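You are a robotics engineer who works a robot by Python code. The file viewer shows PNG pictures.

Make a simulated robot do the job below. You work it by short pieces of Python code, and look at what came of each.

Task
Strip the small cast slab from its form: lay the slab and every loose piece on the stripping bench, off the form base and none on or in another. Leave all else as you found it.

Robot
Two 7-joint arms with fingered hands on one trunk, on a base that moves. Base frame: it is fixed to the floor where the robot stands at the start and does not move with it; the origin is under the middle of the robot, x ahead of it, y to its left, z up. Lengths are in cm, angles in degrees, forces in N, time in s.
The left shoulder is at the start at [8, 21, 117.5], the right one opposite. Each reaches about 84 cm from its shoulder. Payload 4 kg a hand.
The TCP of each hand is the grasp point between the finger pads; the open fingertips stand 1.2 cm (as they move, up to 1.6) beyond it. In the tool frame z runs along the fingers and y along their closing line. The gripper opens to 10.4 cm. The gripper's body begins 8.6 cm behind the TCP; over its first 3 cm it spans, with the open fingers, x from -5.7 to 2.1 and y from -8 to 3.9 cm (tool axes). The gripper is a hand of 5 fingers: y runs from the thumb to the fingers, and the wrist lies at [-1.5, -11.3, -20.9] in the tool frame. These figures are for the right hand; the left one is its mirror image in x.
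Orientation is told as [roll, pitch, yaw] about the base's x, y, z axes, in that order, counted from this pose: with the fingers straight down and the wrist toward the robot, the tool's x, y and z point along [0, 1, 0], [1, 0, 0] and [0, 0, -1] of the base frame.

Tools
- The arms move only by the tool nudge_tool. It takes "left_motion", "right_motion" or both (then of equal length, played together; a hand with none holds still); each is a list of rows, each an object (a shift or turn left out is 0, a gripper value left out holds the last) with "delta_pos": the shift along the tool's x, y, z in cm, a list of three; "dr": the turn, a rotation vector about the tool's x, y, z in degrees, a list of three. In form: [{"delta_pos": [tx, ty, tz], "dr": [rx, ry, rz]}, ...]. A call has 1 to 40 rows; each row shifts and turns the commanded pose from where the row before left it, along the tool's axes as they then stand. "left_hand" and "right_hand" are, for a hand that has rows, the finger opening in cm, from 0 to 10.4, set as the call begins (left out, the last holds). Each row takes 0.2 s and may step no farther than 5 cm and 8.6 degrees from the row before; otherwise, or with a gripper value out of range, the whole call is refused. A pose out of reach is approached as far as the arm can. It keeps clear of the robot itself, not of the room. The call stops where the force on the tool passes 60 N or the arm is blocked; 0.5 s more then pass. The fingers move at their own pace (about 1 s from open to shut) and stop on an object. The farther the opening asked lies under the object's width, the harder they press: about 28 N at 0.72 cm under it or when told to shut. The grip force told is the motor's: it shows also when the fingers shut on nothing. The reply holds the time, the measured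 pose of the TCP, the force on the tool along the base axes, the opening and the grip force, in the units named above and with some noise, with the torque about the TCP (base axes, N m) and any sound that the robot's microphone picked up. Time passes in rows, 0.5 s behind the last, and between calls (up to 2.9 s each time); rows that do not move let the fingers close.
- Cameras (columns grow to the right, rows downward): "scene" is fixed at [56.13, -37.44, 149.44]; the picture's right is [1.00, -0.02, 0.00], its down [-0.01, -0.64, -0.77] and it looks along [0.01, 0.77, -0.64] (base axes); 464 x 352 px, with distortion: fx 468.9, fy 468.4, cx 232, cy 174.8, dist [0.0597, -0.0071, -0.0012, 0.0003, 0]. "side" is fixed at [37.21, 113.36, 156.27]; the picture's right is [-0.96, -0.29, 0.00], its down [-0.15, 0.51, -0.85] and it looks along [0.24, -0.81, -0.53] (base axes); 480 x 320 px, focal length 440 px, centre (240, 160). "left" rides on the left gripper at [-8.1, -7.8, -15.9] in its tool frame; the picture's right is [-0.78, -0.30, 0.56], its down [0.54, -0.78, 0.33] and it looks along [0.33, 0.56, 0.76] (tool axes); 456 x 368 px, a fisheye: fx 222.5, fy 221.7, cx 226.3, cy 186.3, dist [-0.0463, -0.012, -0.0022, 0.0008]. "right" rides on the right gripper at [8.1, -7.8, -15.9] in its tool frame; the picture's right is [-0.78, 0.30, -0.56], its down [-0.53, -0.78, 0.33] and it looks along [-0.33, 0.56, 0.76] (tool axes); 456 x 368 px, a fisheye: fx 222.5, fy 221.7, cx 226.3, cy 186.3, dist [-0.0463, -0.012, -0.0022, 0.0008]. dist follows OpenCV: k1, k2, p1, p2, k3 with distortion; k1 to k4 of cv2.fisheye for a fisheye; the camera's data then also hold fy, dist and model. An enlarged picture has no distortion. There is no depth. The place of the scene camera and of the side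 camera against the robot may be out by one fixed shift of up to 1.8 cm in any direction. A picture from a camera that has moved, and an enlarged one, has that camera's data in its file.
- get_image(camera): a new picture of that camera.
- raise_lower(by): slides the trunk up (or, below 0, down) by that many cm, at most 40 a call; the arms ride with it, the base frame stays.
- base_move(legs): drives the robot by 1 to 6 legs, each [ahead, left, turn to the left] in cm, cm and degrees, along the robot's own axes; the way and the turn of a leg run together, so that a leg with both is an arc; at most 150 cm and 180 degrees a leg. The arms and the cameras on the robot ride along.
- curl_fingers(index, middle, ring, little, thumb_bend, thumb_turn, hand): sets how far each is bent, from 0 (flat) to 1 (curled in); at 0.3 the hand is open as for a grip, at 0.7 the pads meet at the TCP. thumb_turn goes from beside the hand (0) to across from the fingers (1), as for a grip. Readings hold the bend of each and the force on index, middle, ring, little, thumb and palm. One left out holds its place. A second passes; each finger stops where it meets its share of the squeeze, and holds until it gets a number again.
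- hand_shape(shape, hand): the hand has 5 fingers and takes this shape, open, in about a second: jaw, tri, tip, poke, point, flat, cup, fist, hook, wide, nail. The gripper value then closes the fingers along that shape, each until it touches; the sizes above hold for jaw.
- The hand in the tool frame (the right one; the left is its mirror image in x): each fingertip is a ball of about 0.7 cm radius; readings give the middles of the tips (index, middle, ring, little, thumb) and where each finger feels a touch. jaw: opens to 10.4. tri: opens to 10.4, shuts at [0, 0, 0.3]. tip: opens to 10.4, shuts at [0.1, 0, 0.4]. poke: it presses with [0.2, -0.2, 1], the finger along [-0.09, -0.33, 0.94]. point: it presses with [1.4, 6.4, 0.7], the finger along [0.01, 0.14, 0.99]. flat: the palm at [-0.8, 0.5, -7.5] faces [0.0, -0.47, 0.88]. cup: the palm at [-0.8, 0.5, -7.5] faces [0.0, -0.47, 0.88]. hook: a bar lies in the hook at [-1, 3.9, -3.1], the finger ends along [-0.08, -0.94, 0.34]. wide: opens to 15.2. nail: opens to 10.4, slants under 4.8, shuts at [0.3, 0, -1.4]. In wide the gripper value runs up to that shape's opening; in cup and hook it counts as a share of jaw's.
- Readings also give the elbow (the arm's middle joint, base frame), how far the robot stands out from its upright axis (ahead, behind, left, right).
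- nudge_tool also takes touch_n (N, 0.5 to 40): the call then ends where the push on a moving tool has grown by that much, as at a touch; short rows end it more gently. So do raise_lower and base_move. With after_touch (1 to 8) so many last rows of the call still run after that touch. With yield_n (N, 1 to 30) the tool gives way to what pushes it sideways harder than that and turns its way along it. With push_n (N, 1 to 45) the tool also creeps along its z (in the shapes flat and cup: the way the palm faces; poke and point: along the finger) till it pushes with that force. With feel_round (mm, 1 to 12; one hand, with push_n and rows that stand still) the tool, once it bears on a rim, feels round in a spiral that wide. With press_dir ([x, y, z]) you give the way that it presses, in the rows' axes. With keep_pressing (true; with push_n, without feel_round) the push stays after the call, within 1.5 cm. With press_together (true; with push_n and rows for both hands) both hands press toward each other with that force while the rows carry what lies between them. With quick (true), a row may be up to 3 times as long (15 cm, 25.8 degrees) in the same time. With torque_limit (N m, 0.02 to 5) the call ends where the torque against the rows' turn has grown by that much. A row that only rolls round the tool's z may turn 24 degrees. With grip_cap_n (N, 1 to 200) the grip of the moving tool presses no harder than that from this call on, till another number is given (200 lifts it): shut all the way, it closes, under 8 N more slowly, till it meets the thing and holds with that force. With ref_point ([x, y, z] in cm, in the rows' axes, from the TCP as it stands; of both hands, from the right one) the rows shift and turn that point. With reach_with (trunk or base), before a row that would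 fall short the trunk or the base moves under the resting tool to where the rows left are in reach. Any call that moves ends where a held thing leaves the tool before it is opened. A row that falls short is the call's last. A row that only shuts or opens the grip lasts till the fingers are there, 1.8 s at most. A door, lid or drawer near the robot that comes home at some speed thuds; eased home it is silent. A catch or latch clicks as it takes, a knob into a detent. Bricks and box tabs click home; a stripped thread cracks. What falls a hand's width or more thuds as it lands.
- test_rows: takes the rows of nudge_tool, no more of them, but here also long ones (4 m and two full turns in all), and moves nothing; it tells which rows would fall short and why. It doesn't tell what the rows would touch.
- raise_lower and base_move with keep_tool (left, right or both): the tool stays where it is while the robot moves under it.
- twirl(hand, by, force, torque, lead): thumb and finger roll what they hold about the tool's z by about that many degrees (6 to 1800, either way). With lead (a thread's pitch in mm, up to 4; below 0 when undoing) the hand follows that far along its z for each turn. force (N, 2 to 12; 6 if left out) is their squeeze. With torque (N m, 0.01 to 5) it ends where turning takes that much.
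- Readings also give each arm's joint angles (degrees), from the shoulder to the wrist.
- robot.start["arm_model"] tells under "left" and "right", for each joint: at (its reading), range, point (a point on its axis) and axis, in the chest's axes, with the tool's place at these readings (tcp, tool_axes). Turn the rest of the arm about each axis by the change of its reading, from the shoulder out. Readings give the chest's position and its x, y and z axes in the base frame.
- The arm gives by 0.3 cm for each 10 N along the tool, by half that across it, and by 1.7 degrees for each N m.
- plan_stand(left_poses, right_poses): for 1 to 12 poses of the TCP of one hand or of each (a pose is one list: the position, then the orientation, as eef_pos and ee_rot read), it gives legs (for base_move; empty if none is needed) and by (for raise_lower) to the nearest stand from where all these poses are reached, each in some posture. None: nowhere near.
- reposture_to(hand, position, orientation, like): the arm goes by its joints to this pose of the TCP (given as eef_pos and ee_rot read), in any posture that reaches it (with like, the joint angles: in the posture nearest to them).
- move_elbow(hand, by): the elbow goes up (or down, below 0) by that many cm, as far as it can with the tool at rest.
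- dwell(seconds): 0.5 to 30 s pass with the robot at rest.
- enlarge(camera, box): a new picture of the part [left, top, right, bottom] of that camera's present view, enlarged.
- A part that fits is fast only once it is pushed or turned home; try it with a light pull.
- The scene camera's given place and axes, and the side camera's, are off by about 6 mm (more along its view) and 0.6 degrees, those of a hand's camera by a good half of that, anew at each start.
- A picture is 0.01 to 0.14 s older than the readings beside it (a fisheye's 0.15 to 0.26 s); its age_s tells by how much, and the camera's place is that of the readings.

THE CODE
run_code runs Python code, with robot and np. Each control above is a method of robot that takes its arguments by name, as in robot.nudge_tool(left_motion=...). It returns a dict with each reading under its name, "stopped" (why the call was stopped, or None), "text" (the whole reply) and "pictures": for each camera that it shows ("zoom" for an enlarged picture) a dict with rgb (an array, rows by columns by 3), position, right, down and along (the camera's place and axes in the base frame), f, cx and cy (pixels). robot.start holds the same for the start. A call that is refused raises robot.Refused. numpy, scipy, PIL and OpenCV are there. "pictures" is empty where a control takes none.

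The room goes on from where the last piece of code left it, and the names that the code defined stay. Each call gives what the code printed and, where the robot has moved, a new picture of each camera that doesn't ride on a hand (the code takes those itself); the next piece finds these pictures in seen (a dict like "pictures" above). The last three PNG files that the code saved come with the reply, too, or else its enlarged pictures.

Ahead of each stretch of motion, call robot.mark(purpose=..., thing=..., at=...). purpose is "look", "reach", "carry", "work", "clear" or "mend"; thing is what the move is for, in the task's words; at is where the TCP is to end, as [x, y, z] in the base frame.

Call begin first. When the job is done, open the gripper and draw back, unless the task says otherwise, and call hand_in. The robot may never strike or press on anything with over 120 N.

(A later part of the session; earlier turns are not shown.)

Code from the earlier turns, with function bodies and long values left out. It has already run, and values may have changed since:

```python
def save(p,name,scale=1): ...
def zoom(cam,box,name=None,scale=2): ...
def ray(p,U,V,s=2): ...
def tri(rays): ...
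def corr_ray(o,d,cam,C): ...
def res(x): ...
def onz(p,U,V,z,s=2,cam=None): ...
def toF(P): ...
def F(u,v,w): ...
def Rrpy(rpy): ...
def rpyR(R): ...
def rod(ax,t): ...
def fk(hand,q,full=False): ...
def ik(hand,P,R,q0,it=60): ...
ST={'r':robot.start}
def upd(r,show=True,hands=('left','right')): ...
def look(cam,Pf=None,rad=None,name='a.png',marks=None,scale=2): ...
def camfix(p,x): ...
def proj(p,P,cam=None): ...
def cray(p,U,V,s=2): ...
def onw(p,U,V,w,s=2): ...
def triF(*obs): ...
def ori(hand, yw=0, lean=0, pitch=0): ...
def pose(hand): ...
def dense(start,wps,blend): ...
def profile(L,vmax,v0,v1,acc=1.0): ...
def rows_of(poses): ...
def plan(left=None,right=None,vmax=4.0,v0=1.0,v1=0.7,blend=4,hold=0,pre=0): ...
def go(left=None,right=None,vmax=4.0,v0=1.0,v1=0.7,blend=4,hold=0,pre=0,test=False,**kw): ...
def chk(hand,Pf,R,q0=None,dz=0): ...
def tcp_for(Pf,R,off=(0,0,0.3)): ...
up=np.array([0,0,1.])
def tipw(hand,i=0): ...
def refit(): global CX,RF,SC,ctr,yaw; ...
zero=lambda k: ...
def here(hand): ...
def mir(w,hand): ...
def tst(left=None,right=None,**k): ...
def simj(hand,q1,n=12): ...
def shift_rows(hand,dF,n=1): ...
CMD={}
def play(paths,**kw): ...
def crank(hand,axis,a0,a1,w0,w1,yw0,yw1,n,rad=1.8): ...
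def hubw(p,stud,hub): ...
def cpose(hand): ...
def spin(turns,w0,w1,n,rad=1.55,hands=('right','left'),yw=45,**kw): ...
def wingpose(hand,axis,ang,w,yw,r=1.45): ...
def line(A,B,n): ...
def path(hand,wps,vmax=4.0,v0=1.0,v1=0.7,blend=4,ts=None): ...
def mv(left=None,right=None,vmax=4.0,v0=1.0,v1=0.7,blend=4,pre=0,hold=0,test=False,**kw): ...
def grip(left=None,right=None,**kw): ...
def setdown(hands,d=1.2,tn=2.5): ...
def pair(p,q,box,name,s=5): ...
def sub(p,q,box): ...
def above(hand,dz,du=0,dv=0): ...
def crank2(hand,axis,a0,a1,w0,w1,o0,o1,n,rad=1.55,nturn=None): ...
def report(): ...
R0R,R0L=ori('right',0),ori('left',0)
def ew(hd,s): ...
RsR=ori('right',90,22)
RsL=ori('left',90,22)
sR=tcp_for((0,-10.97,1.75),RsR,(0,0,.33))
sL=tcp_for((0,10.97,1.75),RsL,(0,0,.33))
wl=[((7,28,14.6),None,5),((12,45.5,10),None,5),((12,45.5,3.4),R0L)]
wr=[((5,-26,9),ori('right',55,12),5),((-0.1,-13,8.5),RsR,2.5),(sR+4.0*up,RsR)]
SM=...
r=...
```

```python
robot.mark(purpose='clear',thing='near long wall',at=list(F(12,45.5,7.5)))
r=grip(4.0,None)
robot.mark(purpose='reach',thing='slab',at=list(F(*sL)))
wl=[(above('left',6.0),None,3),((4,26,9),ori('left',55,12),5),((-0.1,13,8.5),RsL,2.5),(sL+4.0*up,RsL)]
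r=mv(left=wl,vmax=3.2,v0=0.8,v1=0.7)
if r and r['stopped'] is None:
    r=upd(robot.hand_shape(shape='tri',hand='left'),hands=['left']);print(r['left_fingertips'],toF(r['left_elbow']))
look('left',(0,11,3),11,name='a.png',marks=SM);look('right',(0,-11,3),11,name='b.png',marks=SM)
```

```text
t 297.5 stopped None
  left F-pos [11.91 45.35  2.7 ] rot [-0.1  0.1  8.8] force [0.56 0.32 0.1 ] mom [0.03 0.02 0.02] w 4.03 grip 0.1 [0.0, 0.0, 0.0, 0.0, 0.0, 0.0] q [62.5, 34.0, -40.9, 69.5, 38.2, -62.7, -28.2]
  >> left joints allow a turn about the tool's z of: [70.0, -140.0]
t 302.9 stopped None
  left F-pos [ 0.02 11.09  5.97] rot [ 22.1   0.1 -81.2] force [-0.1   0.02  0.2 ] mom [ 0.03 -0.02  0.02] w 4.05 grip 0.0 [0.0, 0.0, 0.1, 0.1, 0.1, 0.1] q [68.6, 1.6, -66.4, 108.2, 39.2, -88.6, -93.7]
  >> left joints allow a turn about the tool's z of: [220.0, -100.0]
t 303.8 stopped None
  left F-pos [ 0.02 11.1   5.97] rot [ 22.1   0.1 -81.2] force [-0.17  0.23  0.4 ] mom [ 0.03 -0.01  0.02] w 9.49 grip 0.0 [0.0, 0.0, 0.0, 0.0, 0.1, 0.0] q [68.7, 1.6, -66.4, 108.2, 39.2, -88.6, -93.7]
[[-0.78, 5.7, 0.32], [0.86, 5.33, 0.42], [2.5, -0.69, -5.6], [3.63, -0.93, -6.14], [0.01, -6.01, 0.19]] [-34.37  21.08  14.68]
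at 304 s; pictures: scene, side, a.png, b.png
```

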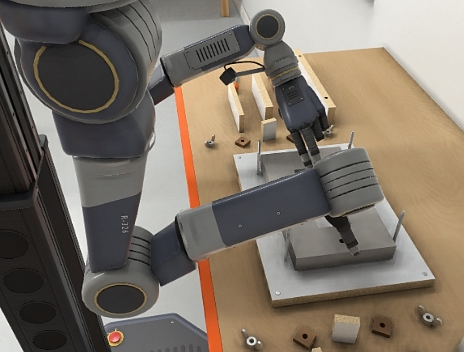

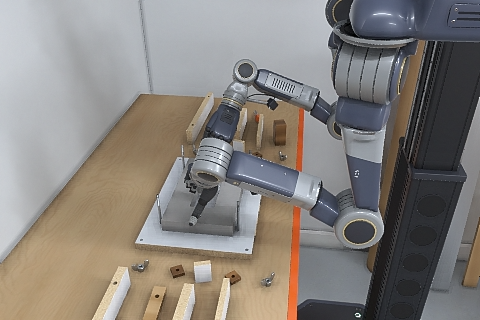

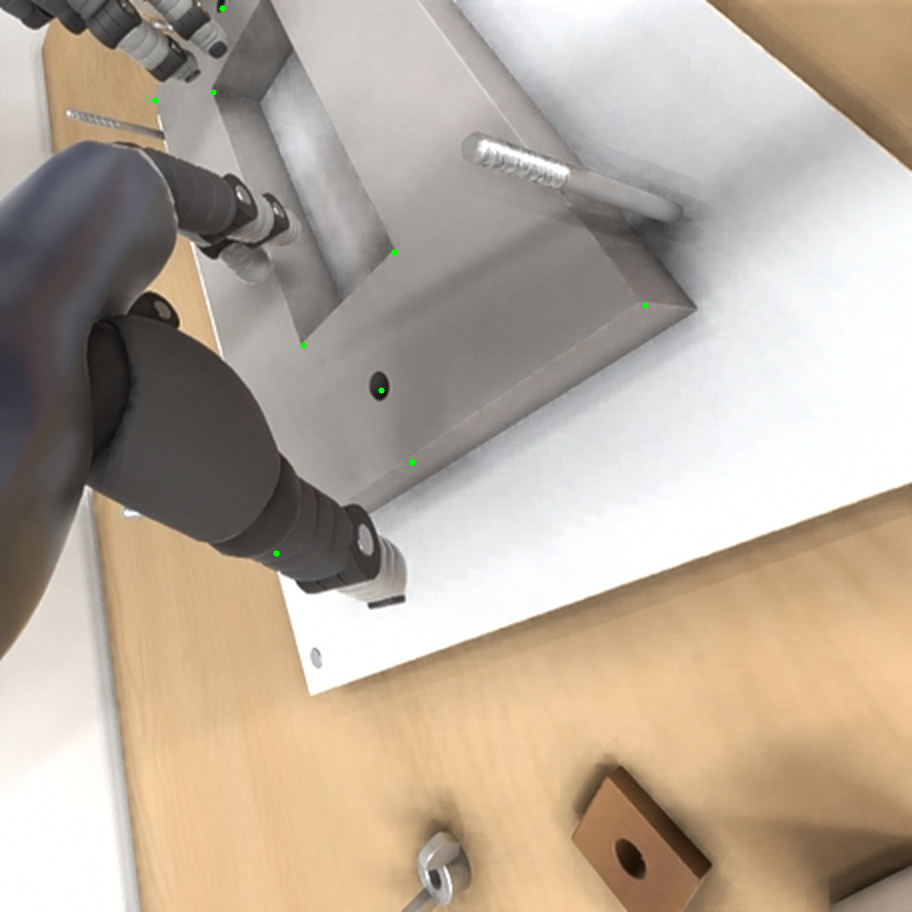

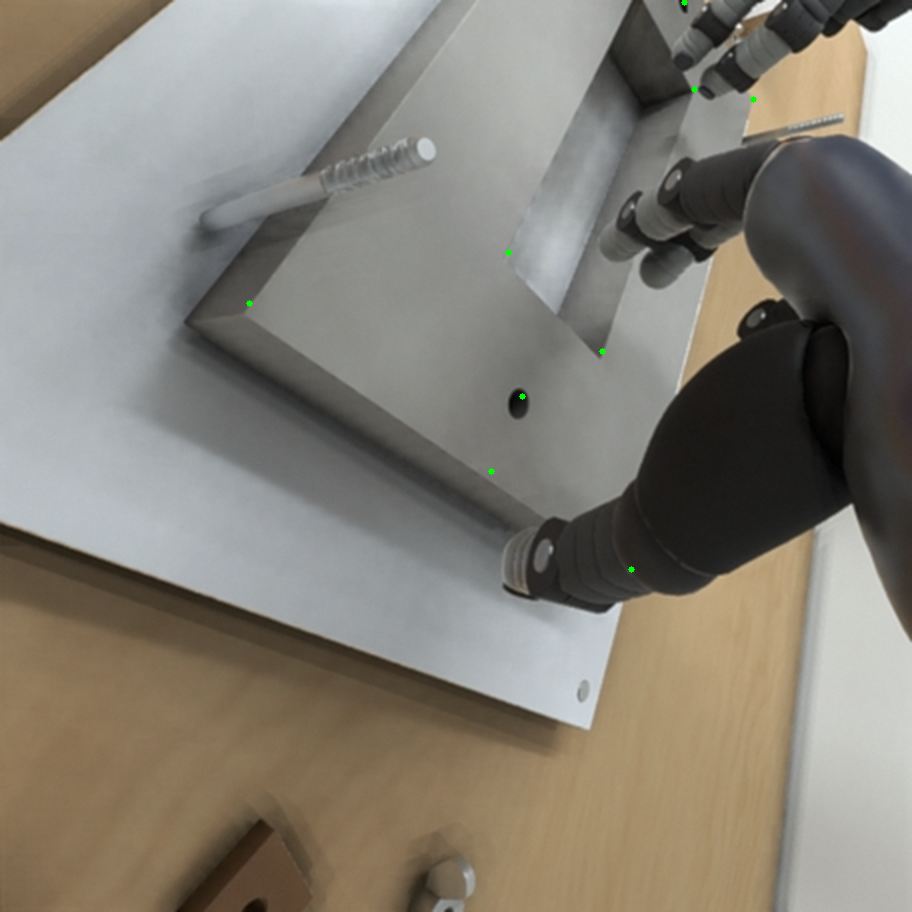

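```python
r=mv(left=[(sL+[-0.05,-0.05,0],RsL)],right=[(sR+[0,-0.1,0],RsR)],vmax=0.6,v0=0.5,v1=0.4,touch_n=5,left_hand=8.6)
if r['stopped'] is None:
    robot.mark(purpose='work',thing='slab',at=list(F(*sR)))
    r=grip(0,0,grip_cap_n=200)
    for hd in('left','right'):
        P,R=pose(hd);print(hd,[None if t is None else toF(P+R@np.array(t)).round(2).tolist() for t in r[hd+'_touch']],r[hd+'_fingertips'])
look('left',(0,11,2),8,name='a.png');look('right',(0,-11,2),8,name='b.png');look('side',(0,0,3),16,name='c.png')
```

```text
t 309.2 stopped None
  left F-pos [-0.26 10.97  1.9 ] rot [ 22.1   0.1 -81.2] force [-0.51 -0.02 -0.9 ] mom [-0.01  0.   -0.01] w 8.48 grip 0.1 [0.1, 0.1, 0.1, 0.1, 0.0, 0.0] q [72.6, -6.7, -64.2, 103.2, 34.0, -86.6, -105.1]
  right F-pos [  0.01 -11.28   2.07] rot [-22.2  -0.1  98.8] force [0.42 0.74 0.1 ] mom [-0.04  0.01  0.  ] w 8.42 grip 0.0 [0.0, 0.1, 0.1, 0.1, 0.1, 0.0] q [12.6, -2.7, -9.3, 103.5, 38.1, -82.8, -99.2]
  >> left joints allow a turn about the tool's z of: [220.0, -120.0] | right joints allow a turn about the tool's z of: [70.0, -220.0]
t 310.7 stopped None
  left F-pos [-0.26 11.01  1.9 ] rot [ 22.1   0.1 -81. ] force [0.57 0.42 0.2 ] mom [-0.08 -0.02 -0.01] w 5.46 grip 27.8 [7.2, 6.2, 0.0, 0.1, 14.3, 0.0] q [72.6, -6.7, -64.1, 103.2, 34.0, -86.6, -105.1]
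  right F-pos [  0.   -11.27   2.07] rot [-22.2  -0.1  98.8] force [ 0.58 -0.19  0.4 ] mom [-0.02  0.01  0.04] w 5.49 grip 28.4 [11.1, 11.0, 0.0, 0.0, 22.5, 0.0] q [12.6, -2.7, -9.3, 103.5, 38.1, -82.8, -99.2]
  >> left joints allow a turn about the tool's z of: [220.0, -120.0] | right joints allow a turn about the tool's z of: [70.0, -220.0]
left [[-0.95, 7.99, 1.12], [0.7, 8.05, 1.86], None, None, [-0.16, 14.06, 1.59]] [[-0.91, 3.34, 0.4], [0.84, 3.35, 0.43], [2.42, -0.66, -5.69], [3.58, -0.81, -6.31], [0.08, -3.66, 0.34]]
right [[-0.64, -8.08, 1.44], [0.94, -8.09, 2.02], None, None, [0.07, -14.03, 1.79]] [[0.74, 3.56, 0.34], [-0.99, 3.53, 0.37], [-2.51, -0.76, -5.72], [-3.57, -0.74, -6.41], [-0.04, -3.33, 0.35]]
at 311 s; pictures: scene, side, a.png, b.png, c.png
```

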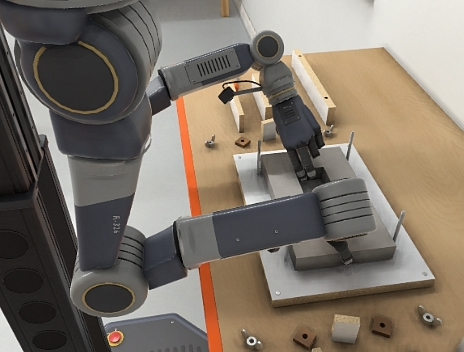

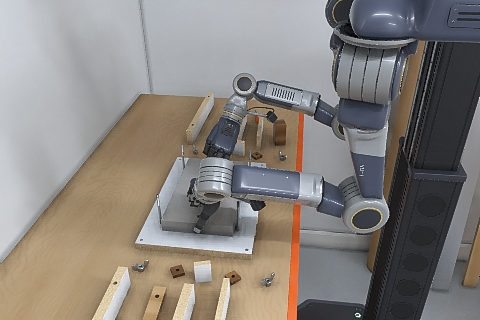

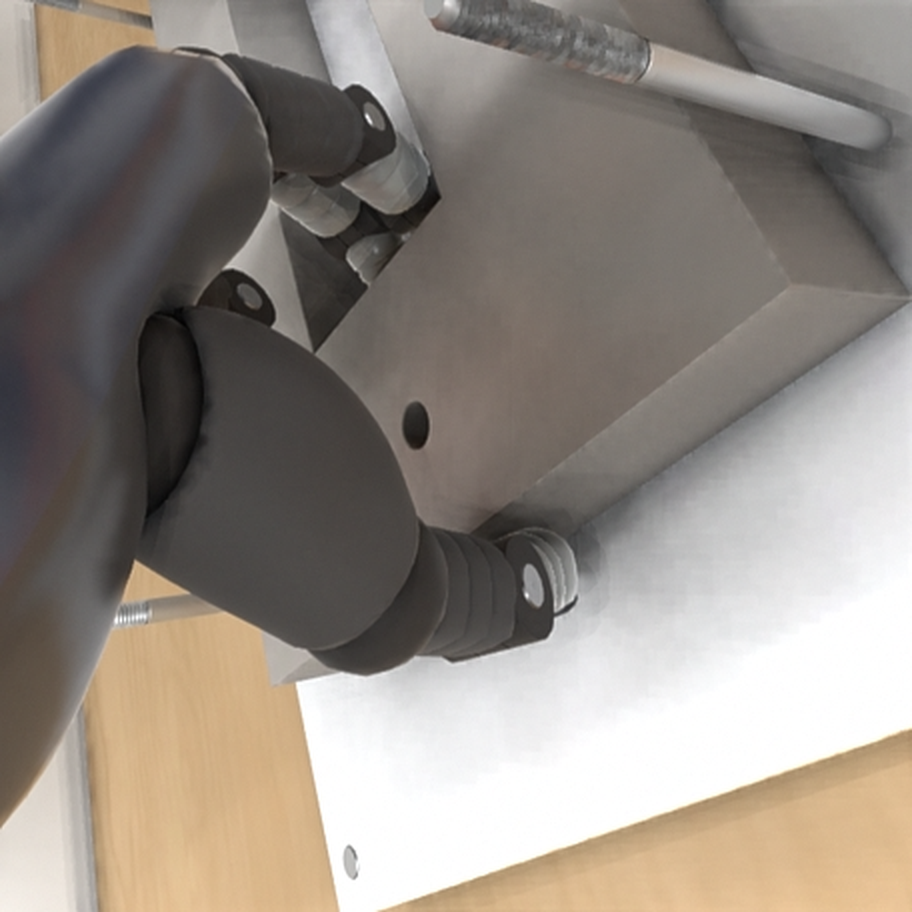

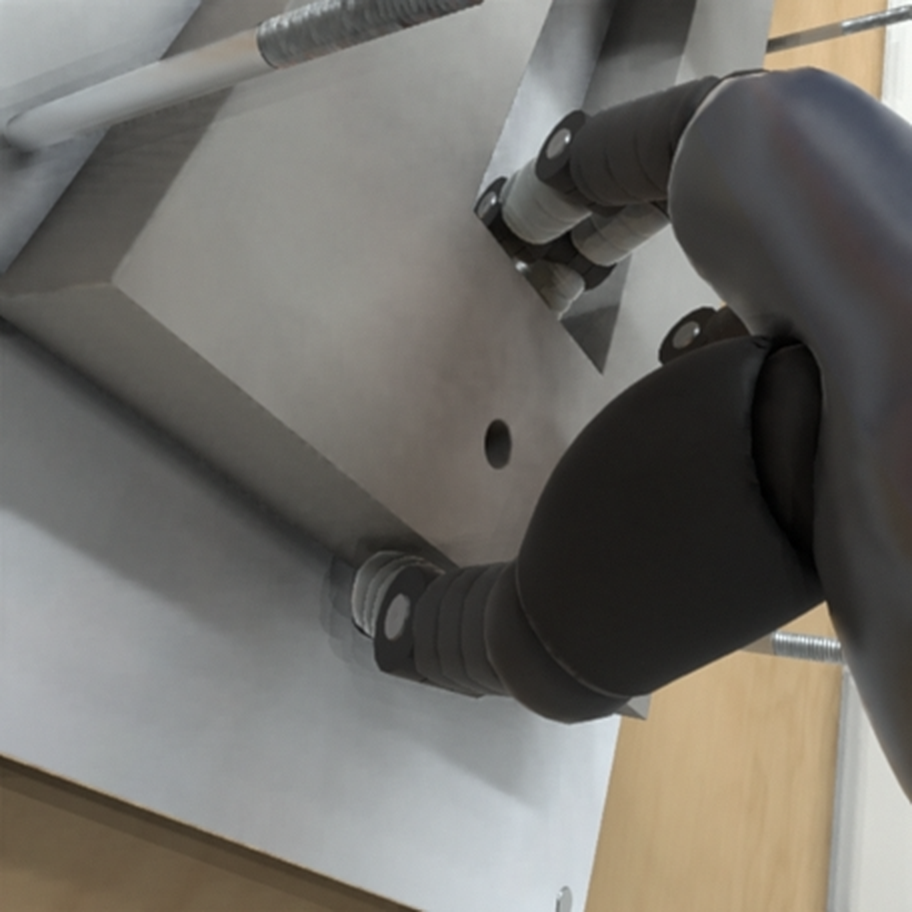

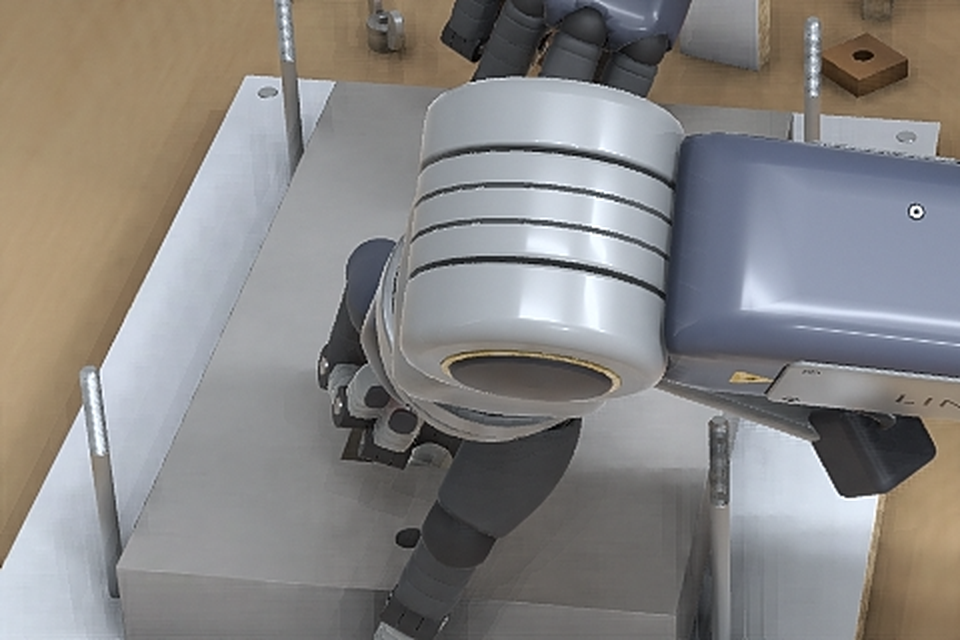

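```python
robot.mark(purpose='carry',thing='slab',at=list(F(24.5,-11,0.2)))
r=mv(left=[(above('left',1.6),None)],right=[(above('right',1.6),None)],vmax=0.2,v0=0.15,v1=0.2,pre=2,hold=2,touch_n=35)
for hd in('left','right'):
    P,R=pose(hd);print(hd,[None if t is None else toF(P+R@np.array(t)).round(2).tolist() for t in r[hd+'_touch']],r[hd+'_fingertips'])
look('left',(0,11,2),11,name='a.png');look('right',(0,-11,2),11,name='b.png');look('side',(0,10,2),14,name='c.png')
```

```text
t 314.2 stopped None
  left F-pos [-0.35 10.89  3.46] rot [ 22.    0.2 -81.2] force [  0.14   0.28 -13.4 ] mom [-0.02  0.03 -0.04] w 4.66 grip 27.7 [14.1, 12.7, 0.1, 0.1, 26.9, 0.0] q [71.9, -5.3, -64.8, 106.1, 34.7, -88.7, -101.9]
  right F-pos [  0.08 -11.07   3.67] rot [-22.   -0.1  99. ] force [ -0.07   0.21 -13.6 ] mom [-0.04  0.01  0.07] w 4.69 grip 27.3 [13.0, 13.2, 0.0, 0.0, 26.4, 0.1] q [12.4, -1.8, -9.3, 106.1, 37.9, -85.4, -96.9]
  >> left joints allow a turn about the tool's z of: [220.0, -110.0] | right joints allow a turn about the tool's z of: [70.0, -220.0]
left [[-1.02, 7.93, 2.74], [0.68, 7.85, 3.43], None, None, [-0.33, 13.85, 3.09]] [[-0.91, 3.34, 0.4], [0.84, 3.35, 0.43], [2.48, -0.49, -6.44], [3.67, -0.62, -6.98], [-0.07, -3.46, 0.34]]
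right [[-0.68, -7.93, 2.88], [1.05, -8.03, 3.7], None, None, [0.09, -13.96, 3.29]] [[1.05, 3.48, 0.36], [-0.93, 3.55, 0.38], [-2.51, -0.39, -6.5], [-3.75, -0.62, -7.0], [0.11, -3.35, 0.3]]
at 314 s; pictures: scene, side, a.png, b.png, c.png
```

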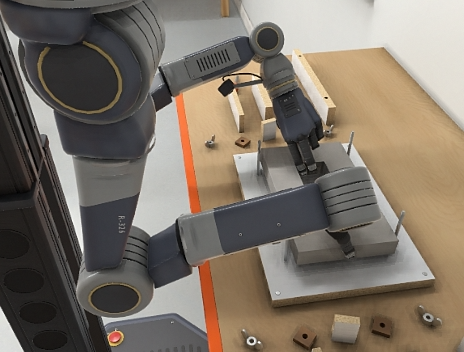

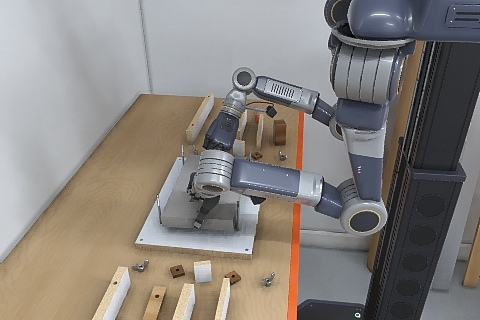

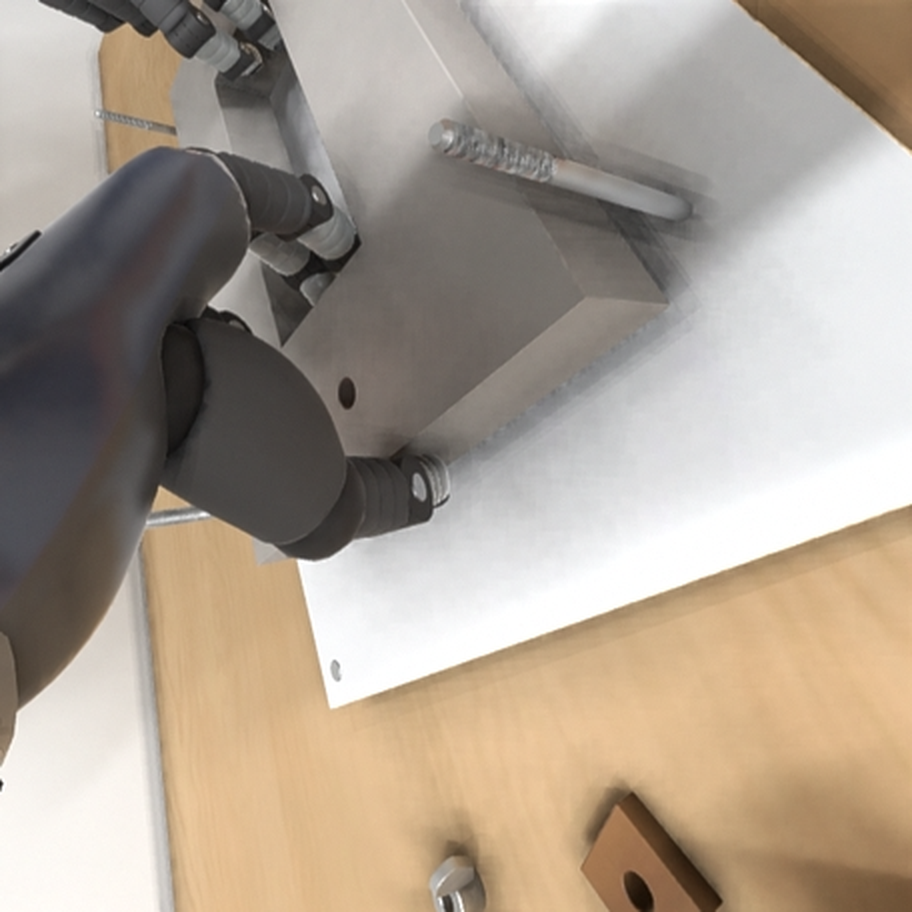

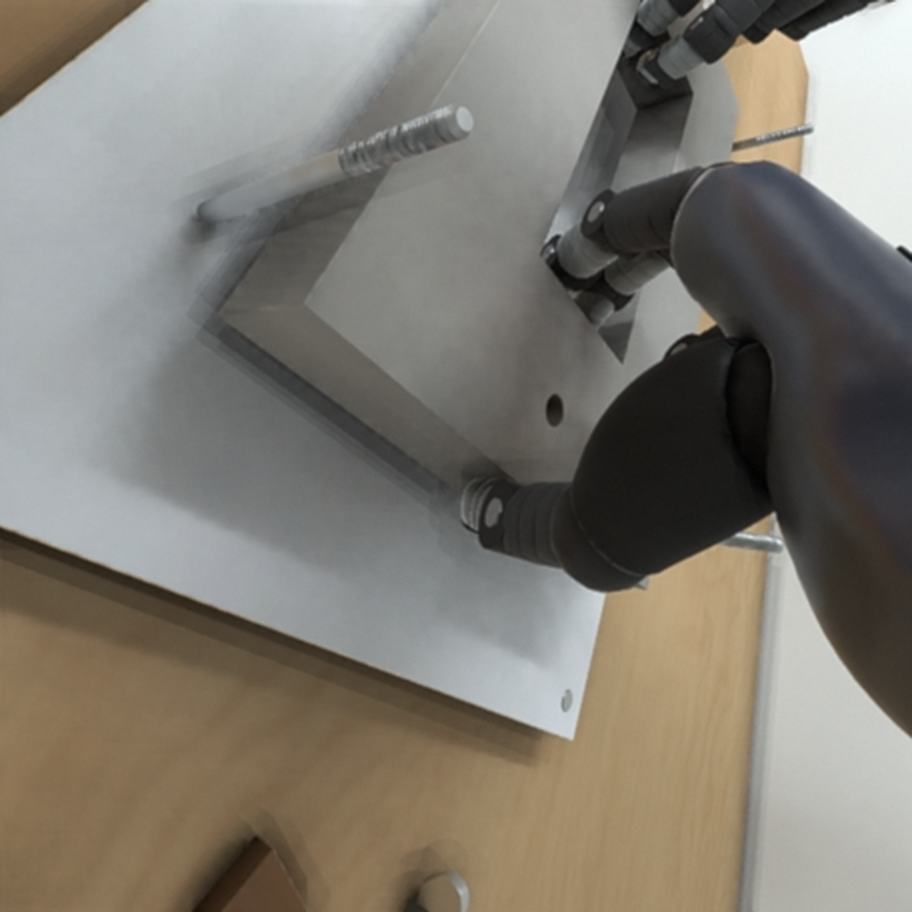

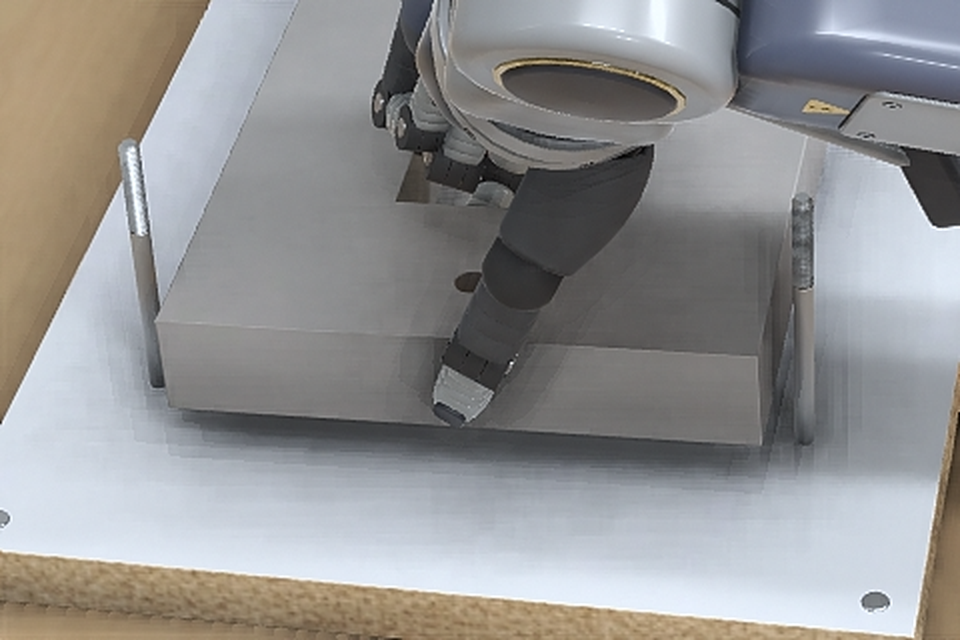

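```python
r=mv(left=[(above('left',8.8),None)],right=[(above('right',8.8),None)],vmax=0.5,v0=0.3,v1=0.4,touch_n=10)
for hd in('left','right'):
    P,R=pose(hd);print(hd,[None if t is None else toF(P+R@np.array(t)).round(2).tolist() for t in r[hd+'_touch']])
dz=10.4
look('side',(0,10,10),16,name='c.png',marks=[(u,14,w+dz) for u in(-8.5,8.5) for w in(0,3.25)]);look('scene',(0,-10,10),16,name='a.png',marks=[(u,-14,w+dz) for u in(-8.5,8.5) for w in(0,3.25)]);look('right',name='b.png')
```

```text
t 318.3 stopped None
  left F-pos [-0.24 10.92 12.35] rot [ 22.    0.2 -81.3] force [ -0.11  -1.4  -14.1 ] mom [ 0.09  0.02 -0.07] w 4.62 grip 28.2 [14.3, 13.9, 0.0, 0.0, 26.3, 0.1] q [62.7, 15.2, -66.9, 116.4, 48.2, -91.7, -76.2]
  right F-pos [ -0.12 -11.32  12.63] rot [-22.1  -0.2  98.8] force [  0.93   2.08 -12.9 ] mom [ 0.04  0.   -0.01] w 4.76 grip 28.3 [13.6, 13.4, 0.0, 0.1, 25.2, 0.1] q [11.9, 6.8, -9.2, 116.6, 39.7, -99.6, -84.2]
  >> left joints allow a turn about the tool's z of: [220.0, -60.0] | right joints allow a turn about the tool's z of: [90.0, -220.0]
left [[-0.95, 7.94, 11.68], [0.79, 7.94, 12.34], None, None, [-0.12, 13.94, 12.07]]
right [[-0.9, -8.33, 11.9], [0.84, -8.21, 12.62], None, None, [-0.09, -14.18, 12.28]]
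at 318 s; pictures: scene, side, c.png, a.png, b.png
```

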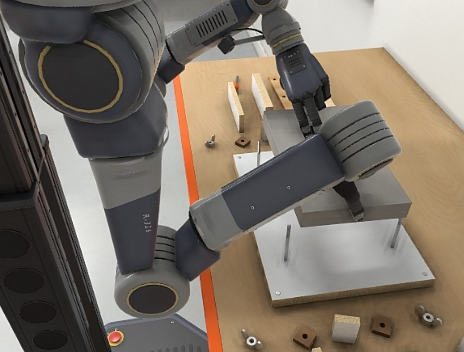

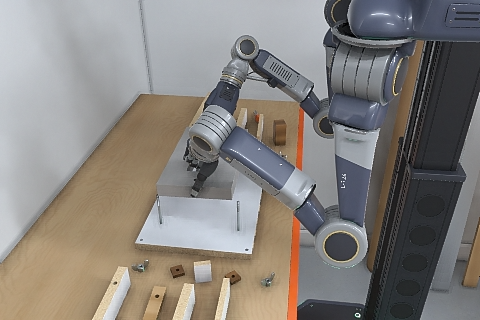

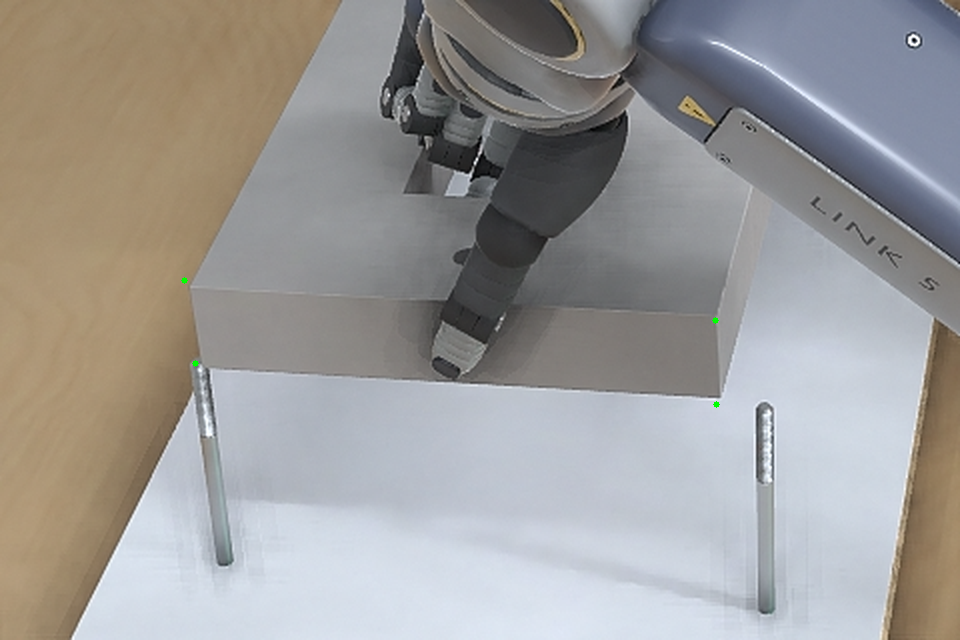

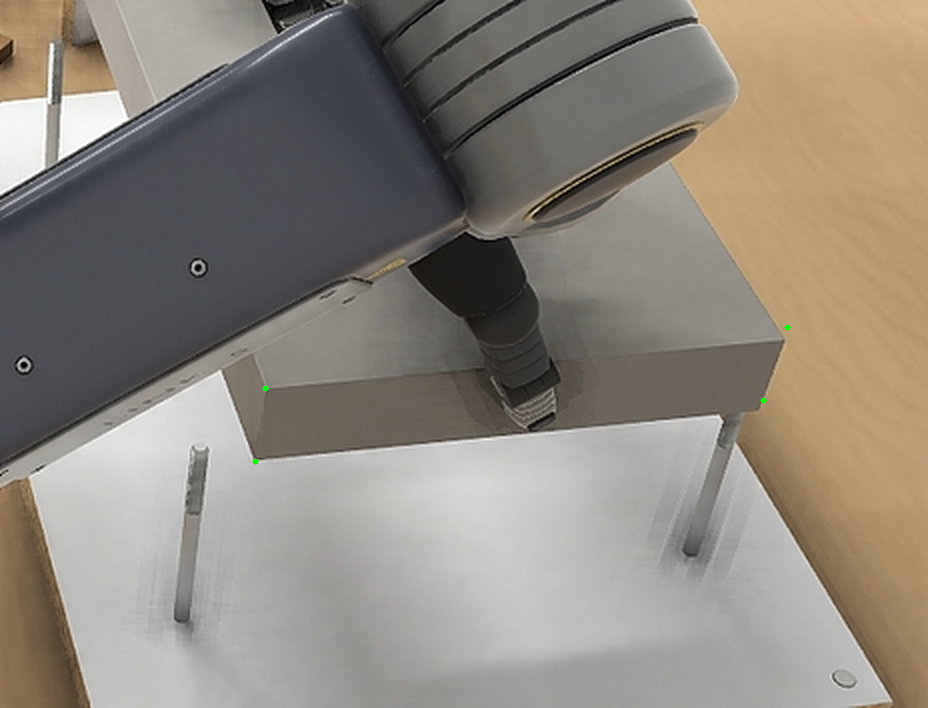

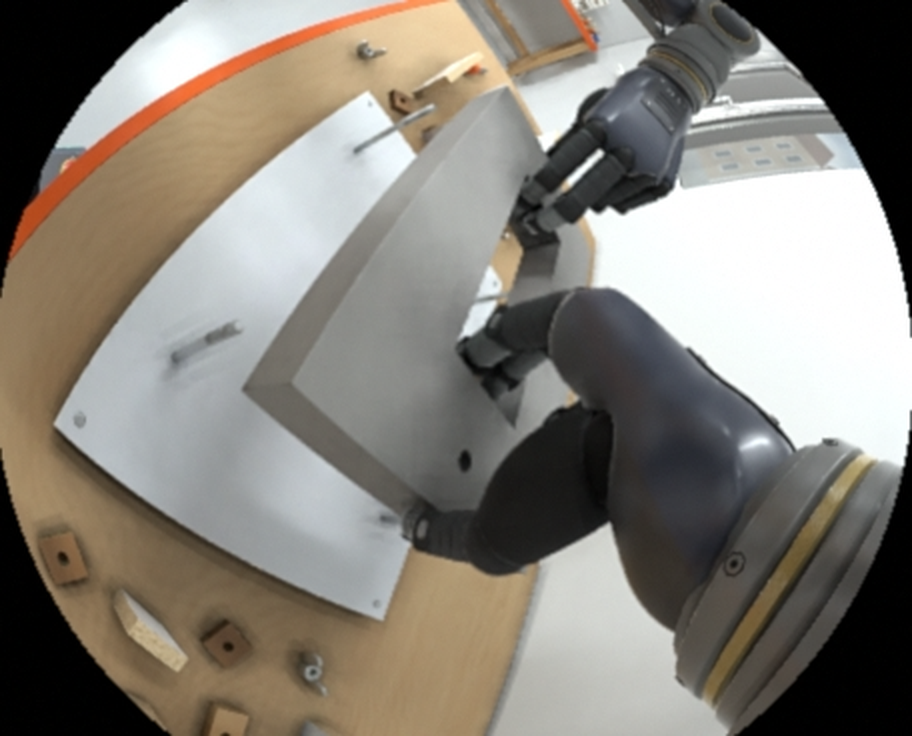

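```python
def sw(hd): return [(above(hd,0.7,du=4),None,2),(above(hd,0.5,du=25),None,3),(above(hd,-10.9,du=25),None)]
r=mv(left=sw('left'),right=sw('right'),vmax=1.7,v0=0.4,v1=0.4)
if r:
    print(toF(r['left_elbow']),toF(r['right_elbow']))
    for hd in('left','right'):
        P,R=pose(hd);print(hd,[None if t is None else toF(P+R@np.array(t)).round(2).tolist() for t in r[hd+'_touch']])
dz=-0.5
look('side',(24,10,1),18,name='c.png',marks=[(u+24.9,14,w+dz) for u in(-8.5,8.5) for w in(0,3.25)]);look('left',name='a.png');look('right',name='b.png')
```

```text
t 323.3 stopped None
  left F-pos [24.9  10.92  1.1 ] rot [ 22.1   0.  -81.1] force [  0.02   2.73 -13.3 ] mom [-0.08  0.01  0.01] w 4.55 grip 28.6 [13.4, 12.8, 0.0, 0.0, 28.3, 0.0] q [16.5, 51.3, -46.3, 38.1, 74.0, -58.9, -101.8]
  right F-pos [ 25.29 -10.98   1.38] rot [-22.    0.   98.8] force [  0.2   -1.95 -15.  ] mom [-0.09  0.04  0.01] w 4.68 grip 27.6 [12.7, 12.4, 0.1, 0.1, 27.3, 0.0] q [4.4, 46.5, -7.7, 38.7, 45.8, -67.9, -106.7]
  >> left joints allow a turn about the tool's z of: [30.0, -190.0] | right joints allow a turn about the tool's z of: [190.0, -30.0]
[-11.55  28.3   24.64] [-11.87 -23.16  22.63]
left [[24.27, 8.07, 0.38], [25.87, 7.91, 1.07], None, None, [25.02, 14.01, 0.83]]
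right [[24.53, -7.84, 0.6], [26.24, -7.92, 1.32], None, None, [25.34, -13.91, 1.06]]
at 323 s; pictures: scene, side, c.png, a.png, b.png
```

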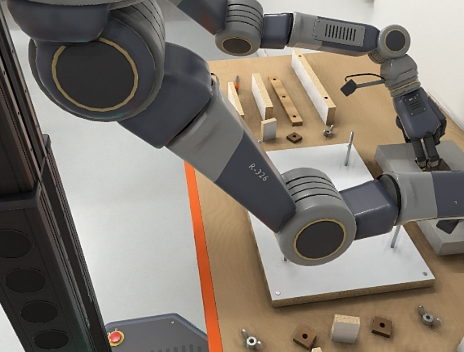

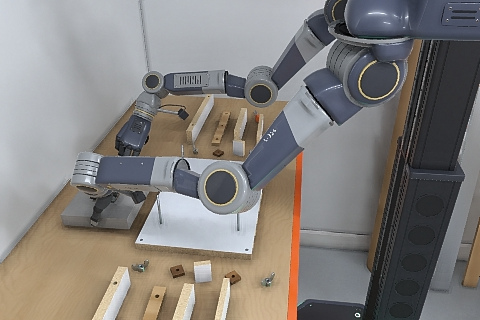

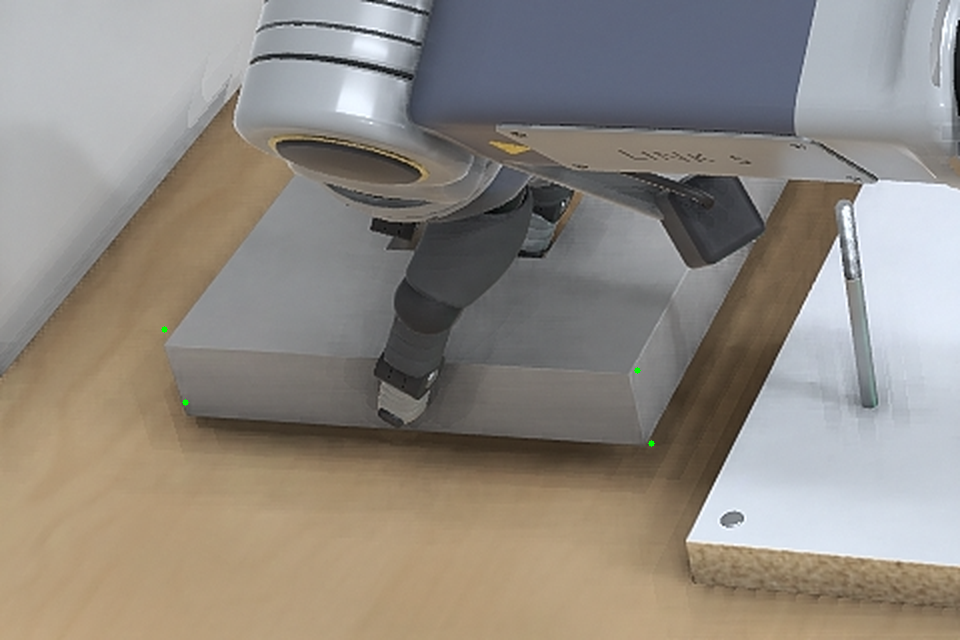

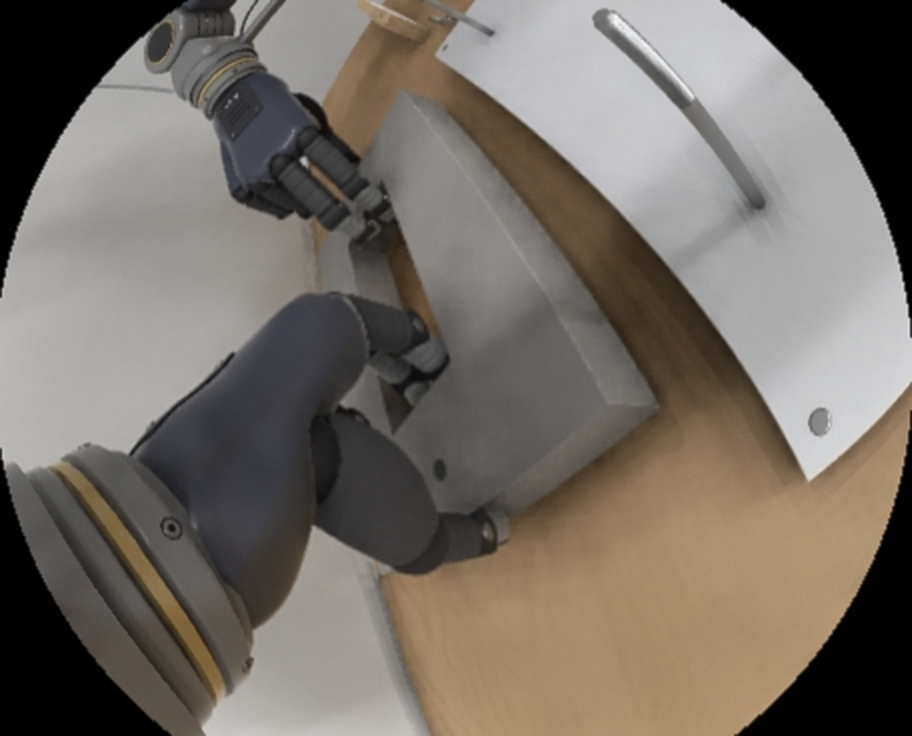

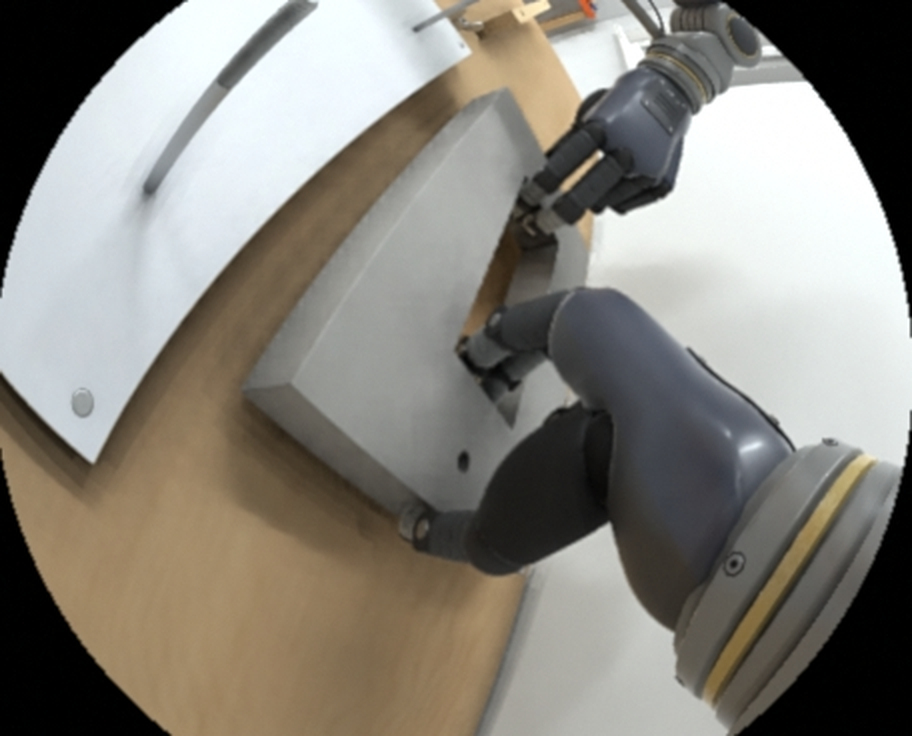

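```python
r=mv(left=[(above('left',-1.5),None)],right=[(above('right',-1.5),None)],vmax=0.15,v0=0.15,v1=0.15,touch_n=12)
dz=-1.85
look('side',(24,10,1),18,name='c.png',marks=[(u+25.1,14,w+dz) for u in(-8.5,8.5) for w in(0,3.25)])
```

```text
t 325.9 stopped None
  left F-pos [24.93 10.79  0.07] rot [ 22.3   0.  -81. ] force [ 0.11  0.69 -3.6 ] mom [-0.01 -0.01  0.07] w 4.61 grip 27.9 [13.3, 14.0, 0.0, 0.1, 28.3, 0.0] q [15.1, 51.3, -45.4, 34.8, 74.8, -57.6, -104.5]
  right F-pos [ 25.08 -11.23   0.39] rot [-22.3  -0.1  98.7] force [ 0.71 -1.93 -4.4 ] mom [-0.06 -0.01 -0.11] w 4.68 grip 27.6 [13.3, 13.4, 0.0, 0.0, 28.6, 0.0] q [4.2, 46.6, -7.4, 36.1, 46.4, -65.9, -108.6]
  >> left joints allow a turn about the tool's z of: [20.0, -190.0] | right joints allow a turn about the tool's z of: [190.0, -30.0]
at 326 s; pictures: scene, side, c.png
```

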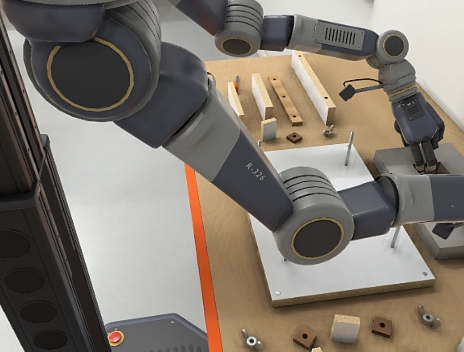

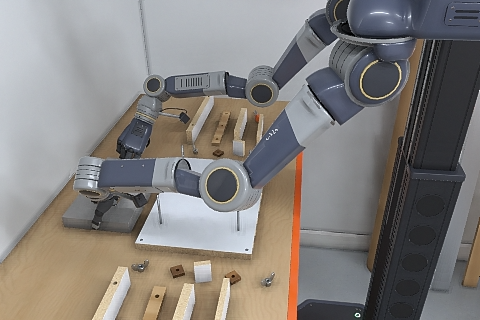

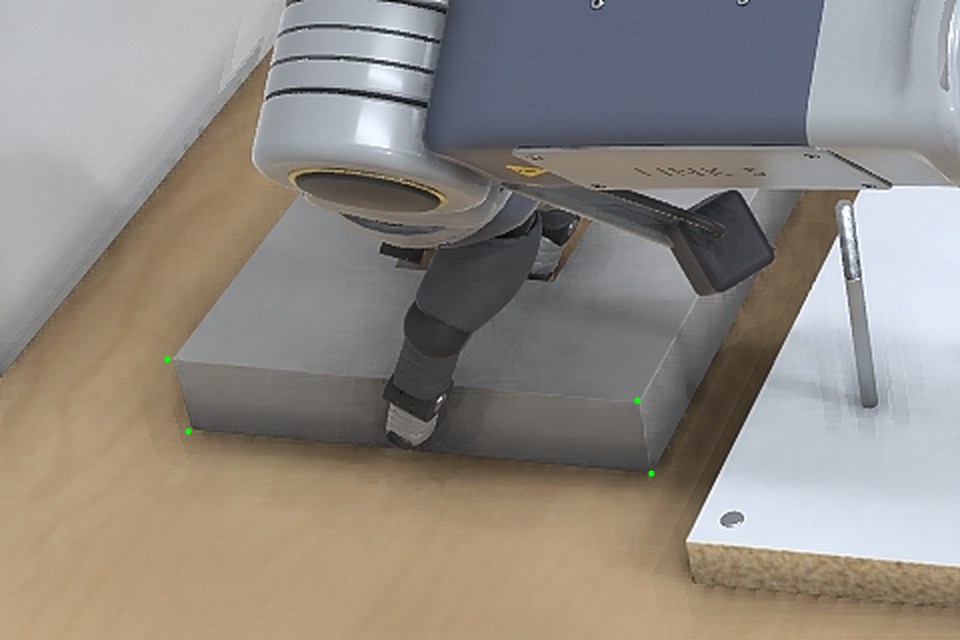

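```python
r=mv(left=[(above('left',-0.13),None)],right=[(above('right',-0.13),None)],vmax=0.13,v0=0.13,v1=0.13)
robot.mark(purpose='clear',thing='slab',at=list(F(4,-20,20)))
r=grip(8.8,8.8)
if r['left_width']>7.5 and r['right_width']>7.5:
    def ou(hd,s): return [(above(hd,6.0),None,2.5),((19,s*14,16),ori(hd,75,22),5),((4,s*21,21),ori(hd,40,22))]
    r=mv(left=ou('left',1),right=ou('right',-1),vmax=3.0,v0=0.6,v1=0.8)
look('scene',name='a.png');look('side',name='b.png')
```

```text
t 326.5 stopped None
  left F-pos [24.88 10.78  0.03] rot [ 22.3   0.  -80.9] force [1.67 2.98 1.1 ] mom [-0.02 -0.03  0.09] w 4.6 grip 28.2 [13.3, 14.1, 0.0, 0.0, 29.0, 0.1] q [15.0, 51.2, -45.3, 34.7, 74.8, -57.4, -104.4]
  right F-pos [ 25.06 -11.22   0.36] rot [-22.3  -0.2  98.5] force [ 1.45 -1.74 -2.  ] mom [-0.07 -0.01 -0.14] w 4.68 grip 27.6 [13.3, 13.4, 0.1, 0.0, 29.1, 0.0] q [4.1, 46.6, -7.4, 35.9, 46.4, -65.8, -108.6]
  >> left joints allow a turn about the tool's z of: [20.0, -190.0] | right joints allow a turn about the tool's z of: [190.0, -30.0]
t 330.0 stopped None
  left F-pos [24.61 11.06  0.3 ] rot [ 22.1  -0.1 -81.4] force [-0.07  0.21  0.2 ] mom [ 0.01 -0.01  0.04] w 8.88 grip 0.1 [0.0, 0.0, 0.0, 0.0, 0.0, 0.0] q [15.4, 51.2, -45.3, 35.4, 74.5, -58.2, -104.2]
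  right F-pos [ 24.72 -11.04   0.55] rot [-22.2  -0.1  98.6] force [-0.36  0.26 -0.3 ] mom [-0.03  0.04  0.01] w 8.72 grip 0.1 [0.1, 0.0, 0.0, 0.0, 0.0, 0.0] q [4.3, 46.0, -7.5, 37.3, 46.1, -66.4, -107.9]
  >> left joints allow a turn about the tool's z of: [30.0, -190.0] | right joints allow a turn about the tool's z of: [190.0, -30.0]
t 334.3 stopped None
  left F-pos [ 4.08 20.78 20.55] rot [ 22.3   0.1 -31.3] force [-0.18  0.13  0.1 ] mom [ 0.03 -0.04  0.04] w 8.88 grip 0.1 [0.0, 0.1, 0.0, 0.0, 0.1, 0.0] q [52.6, 28.4, -54.5, 125.2, 27.0, -95.3, -26.4]
  right F-pos [  3.98 -21.21  20.68] rot [-22.   -0.1  48.9] force [ 0.19 -0.74  0.1 ] mom [ 0.01 -0.01 -0.02] w 8.72 grip 0.1 [0.0, 0.0, 0.0, 0.0, 0.1, 0.1] q [11.2, 18.1, -5.8, 126.0, 14.5, -102.5, -43.8]
  >> left joints allow a turn about the tool's z of: [210.0, -250.0] | right joints allow a turn about the tool's z of: [250.0, -210.0]
at 334 s; pictures: scene, side, a.png, b.png
```

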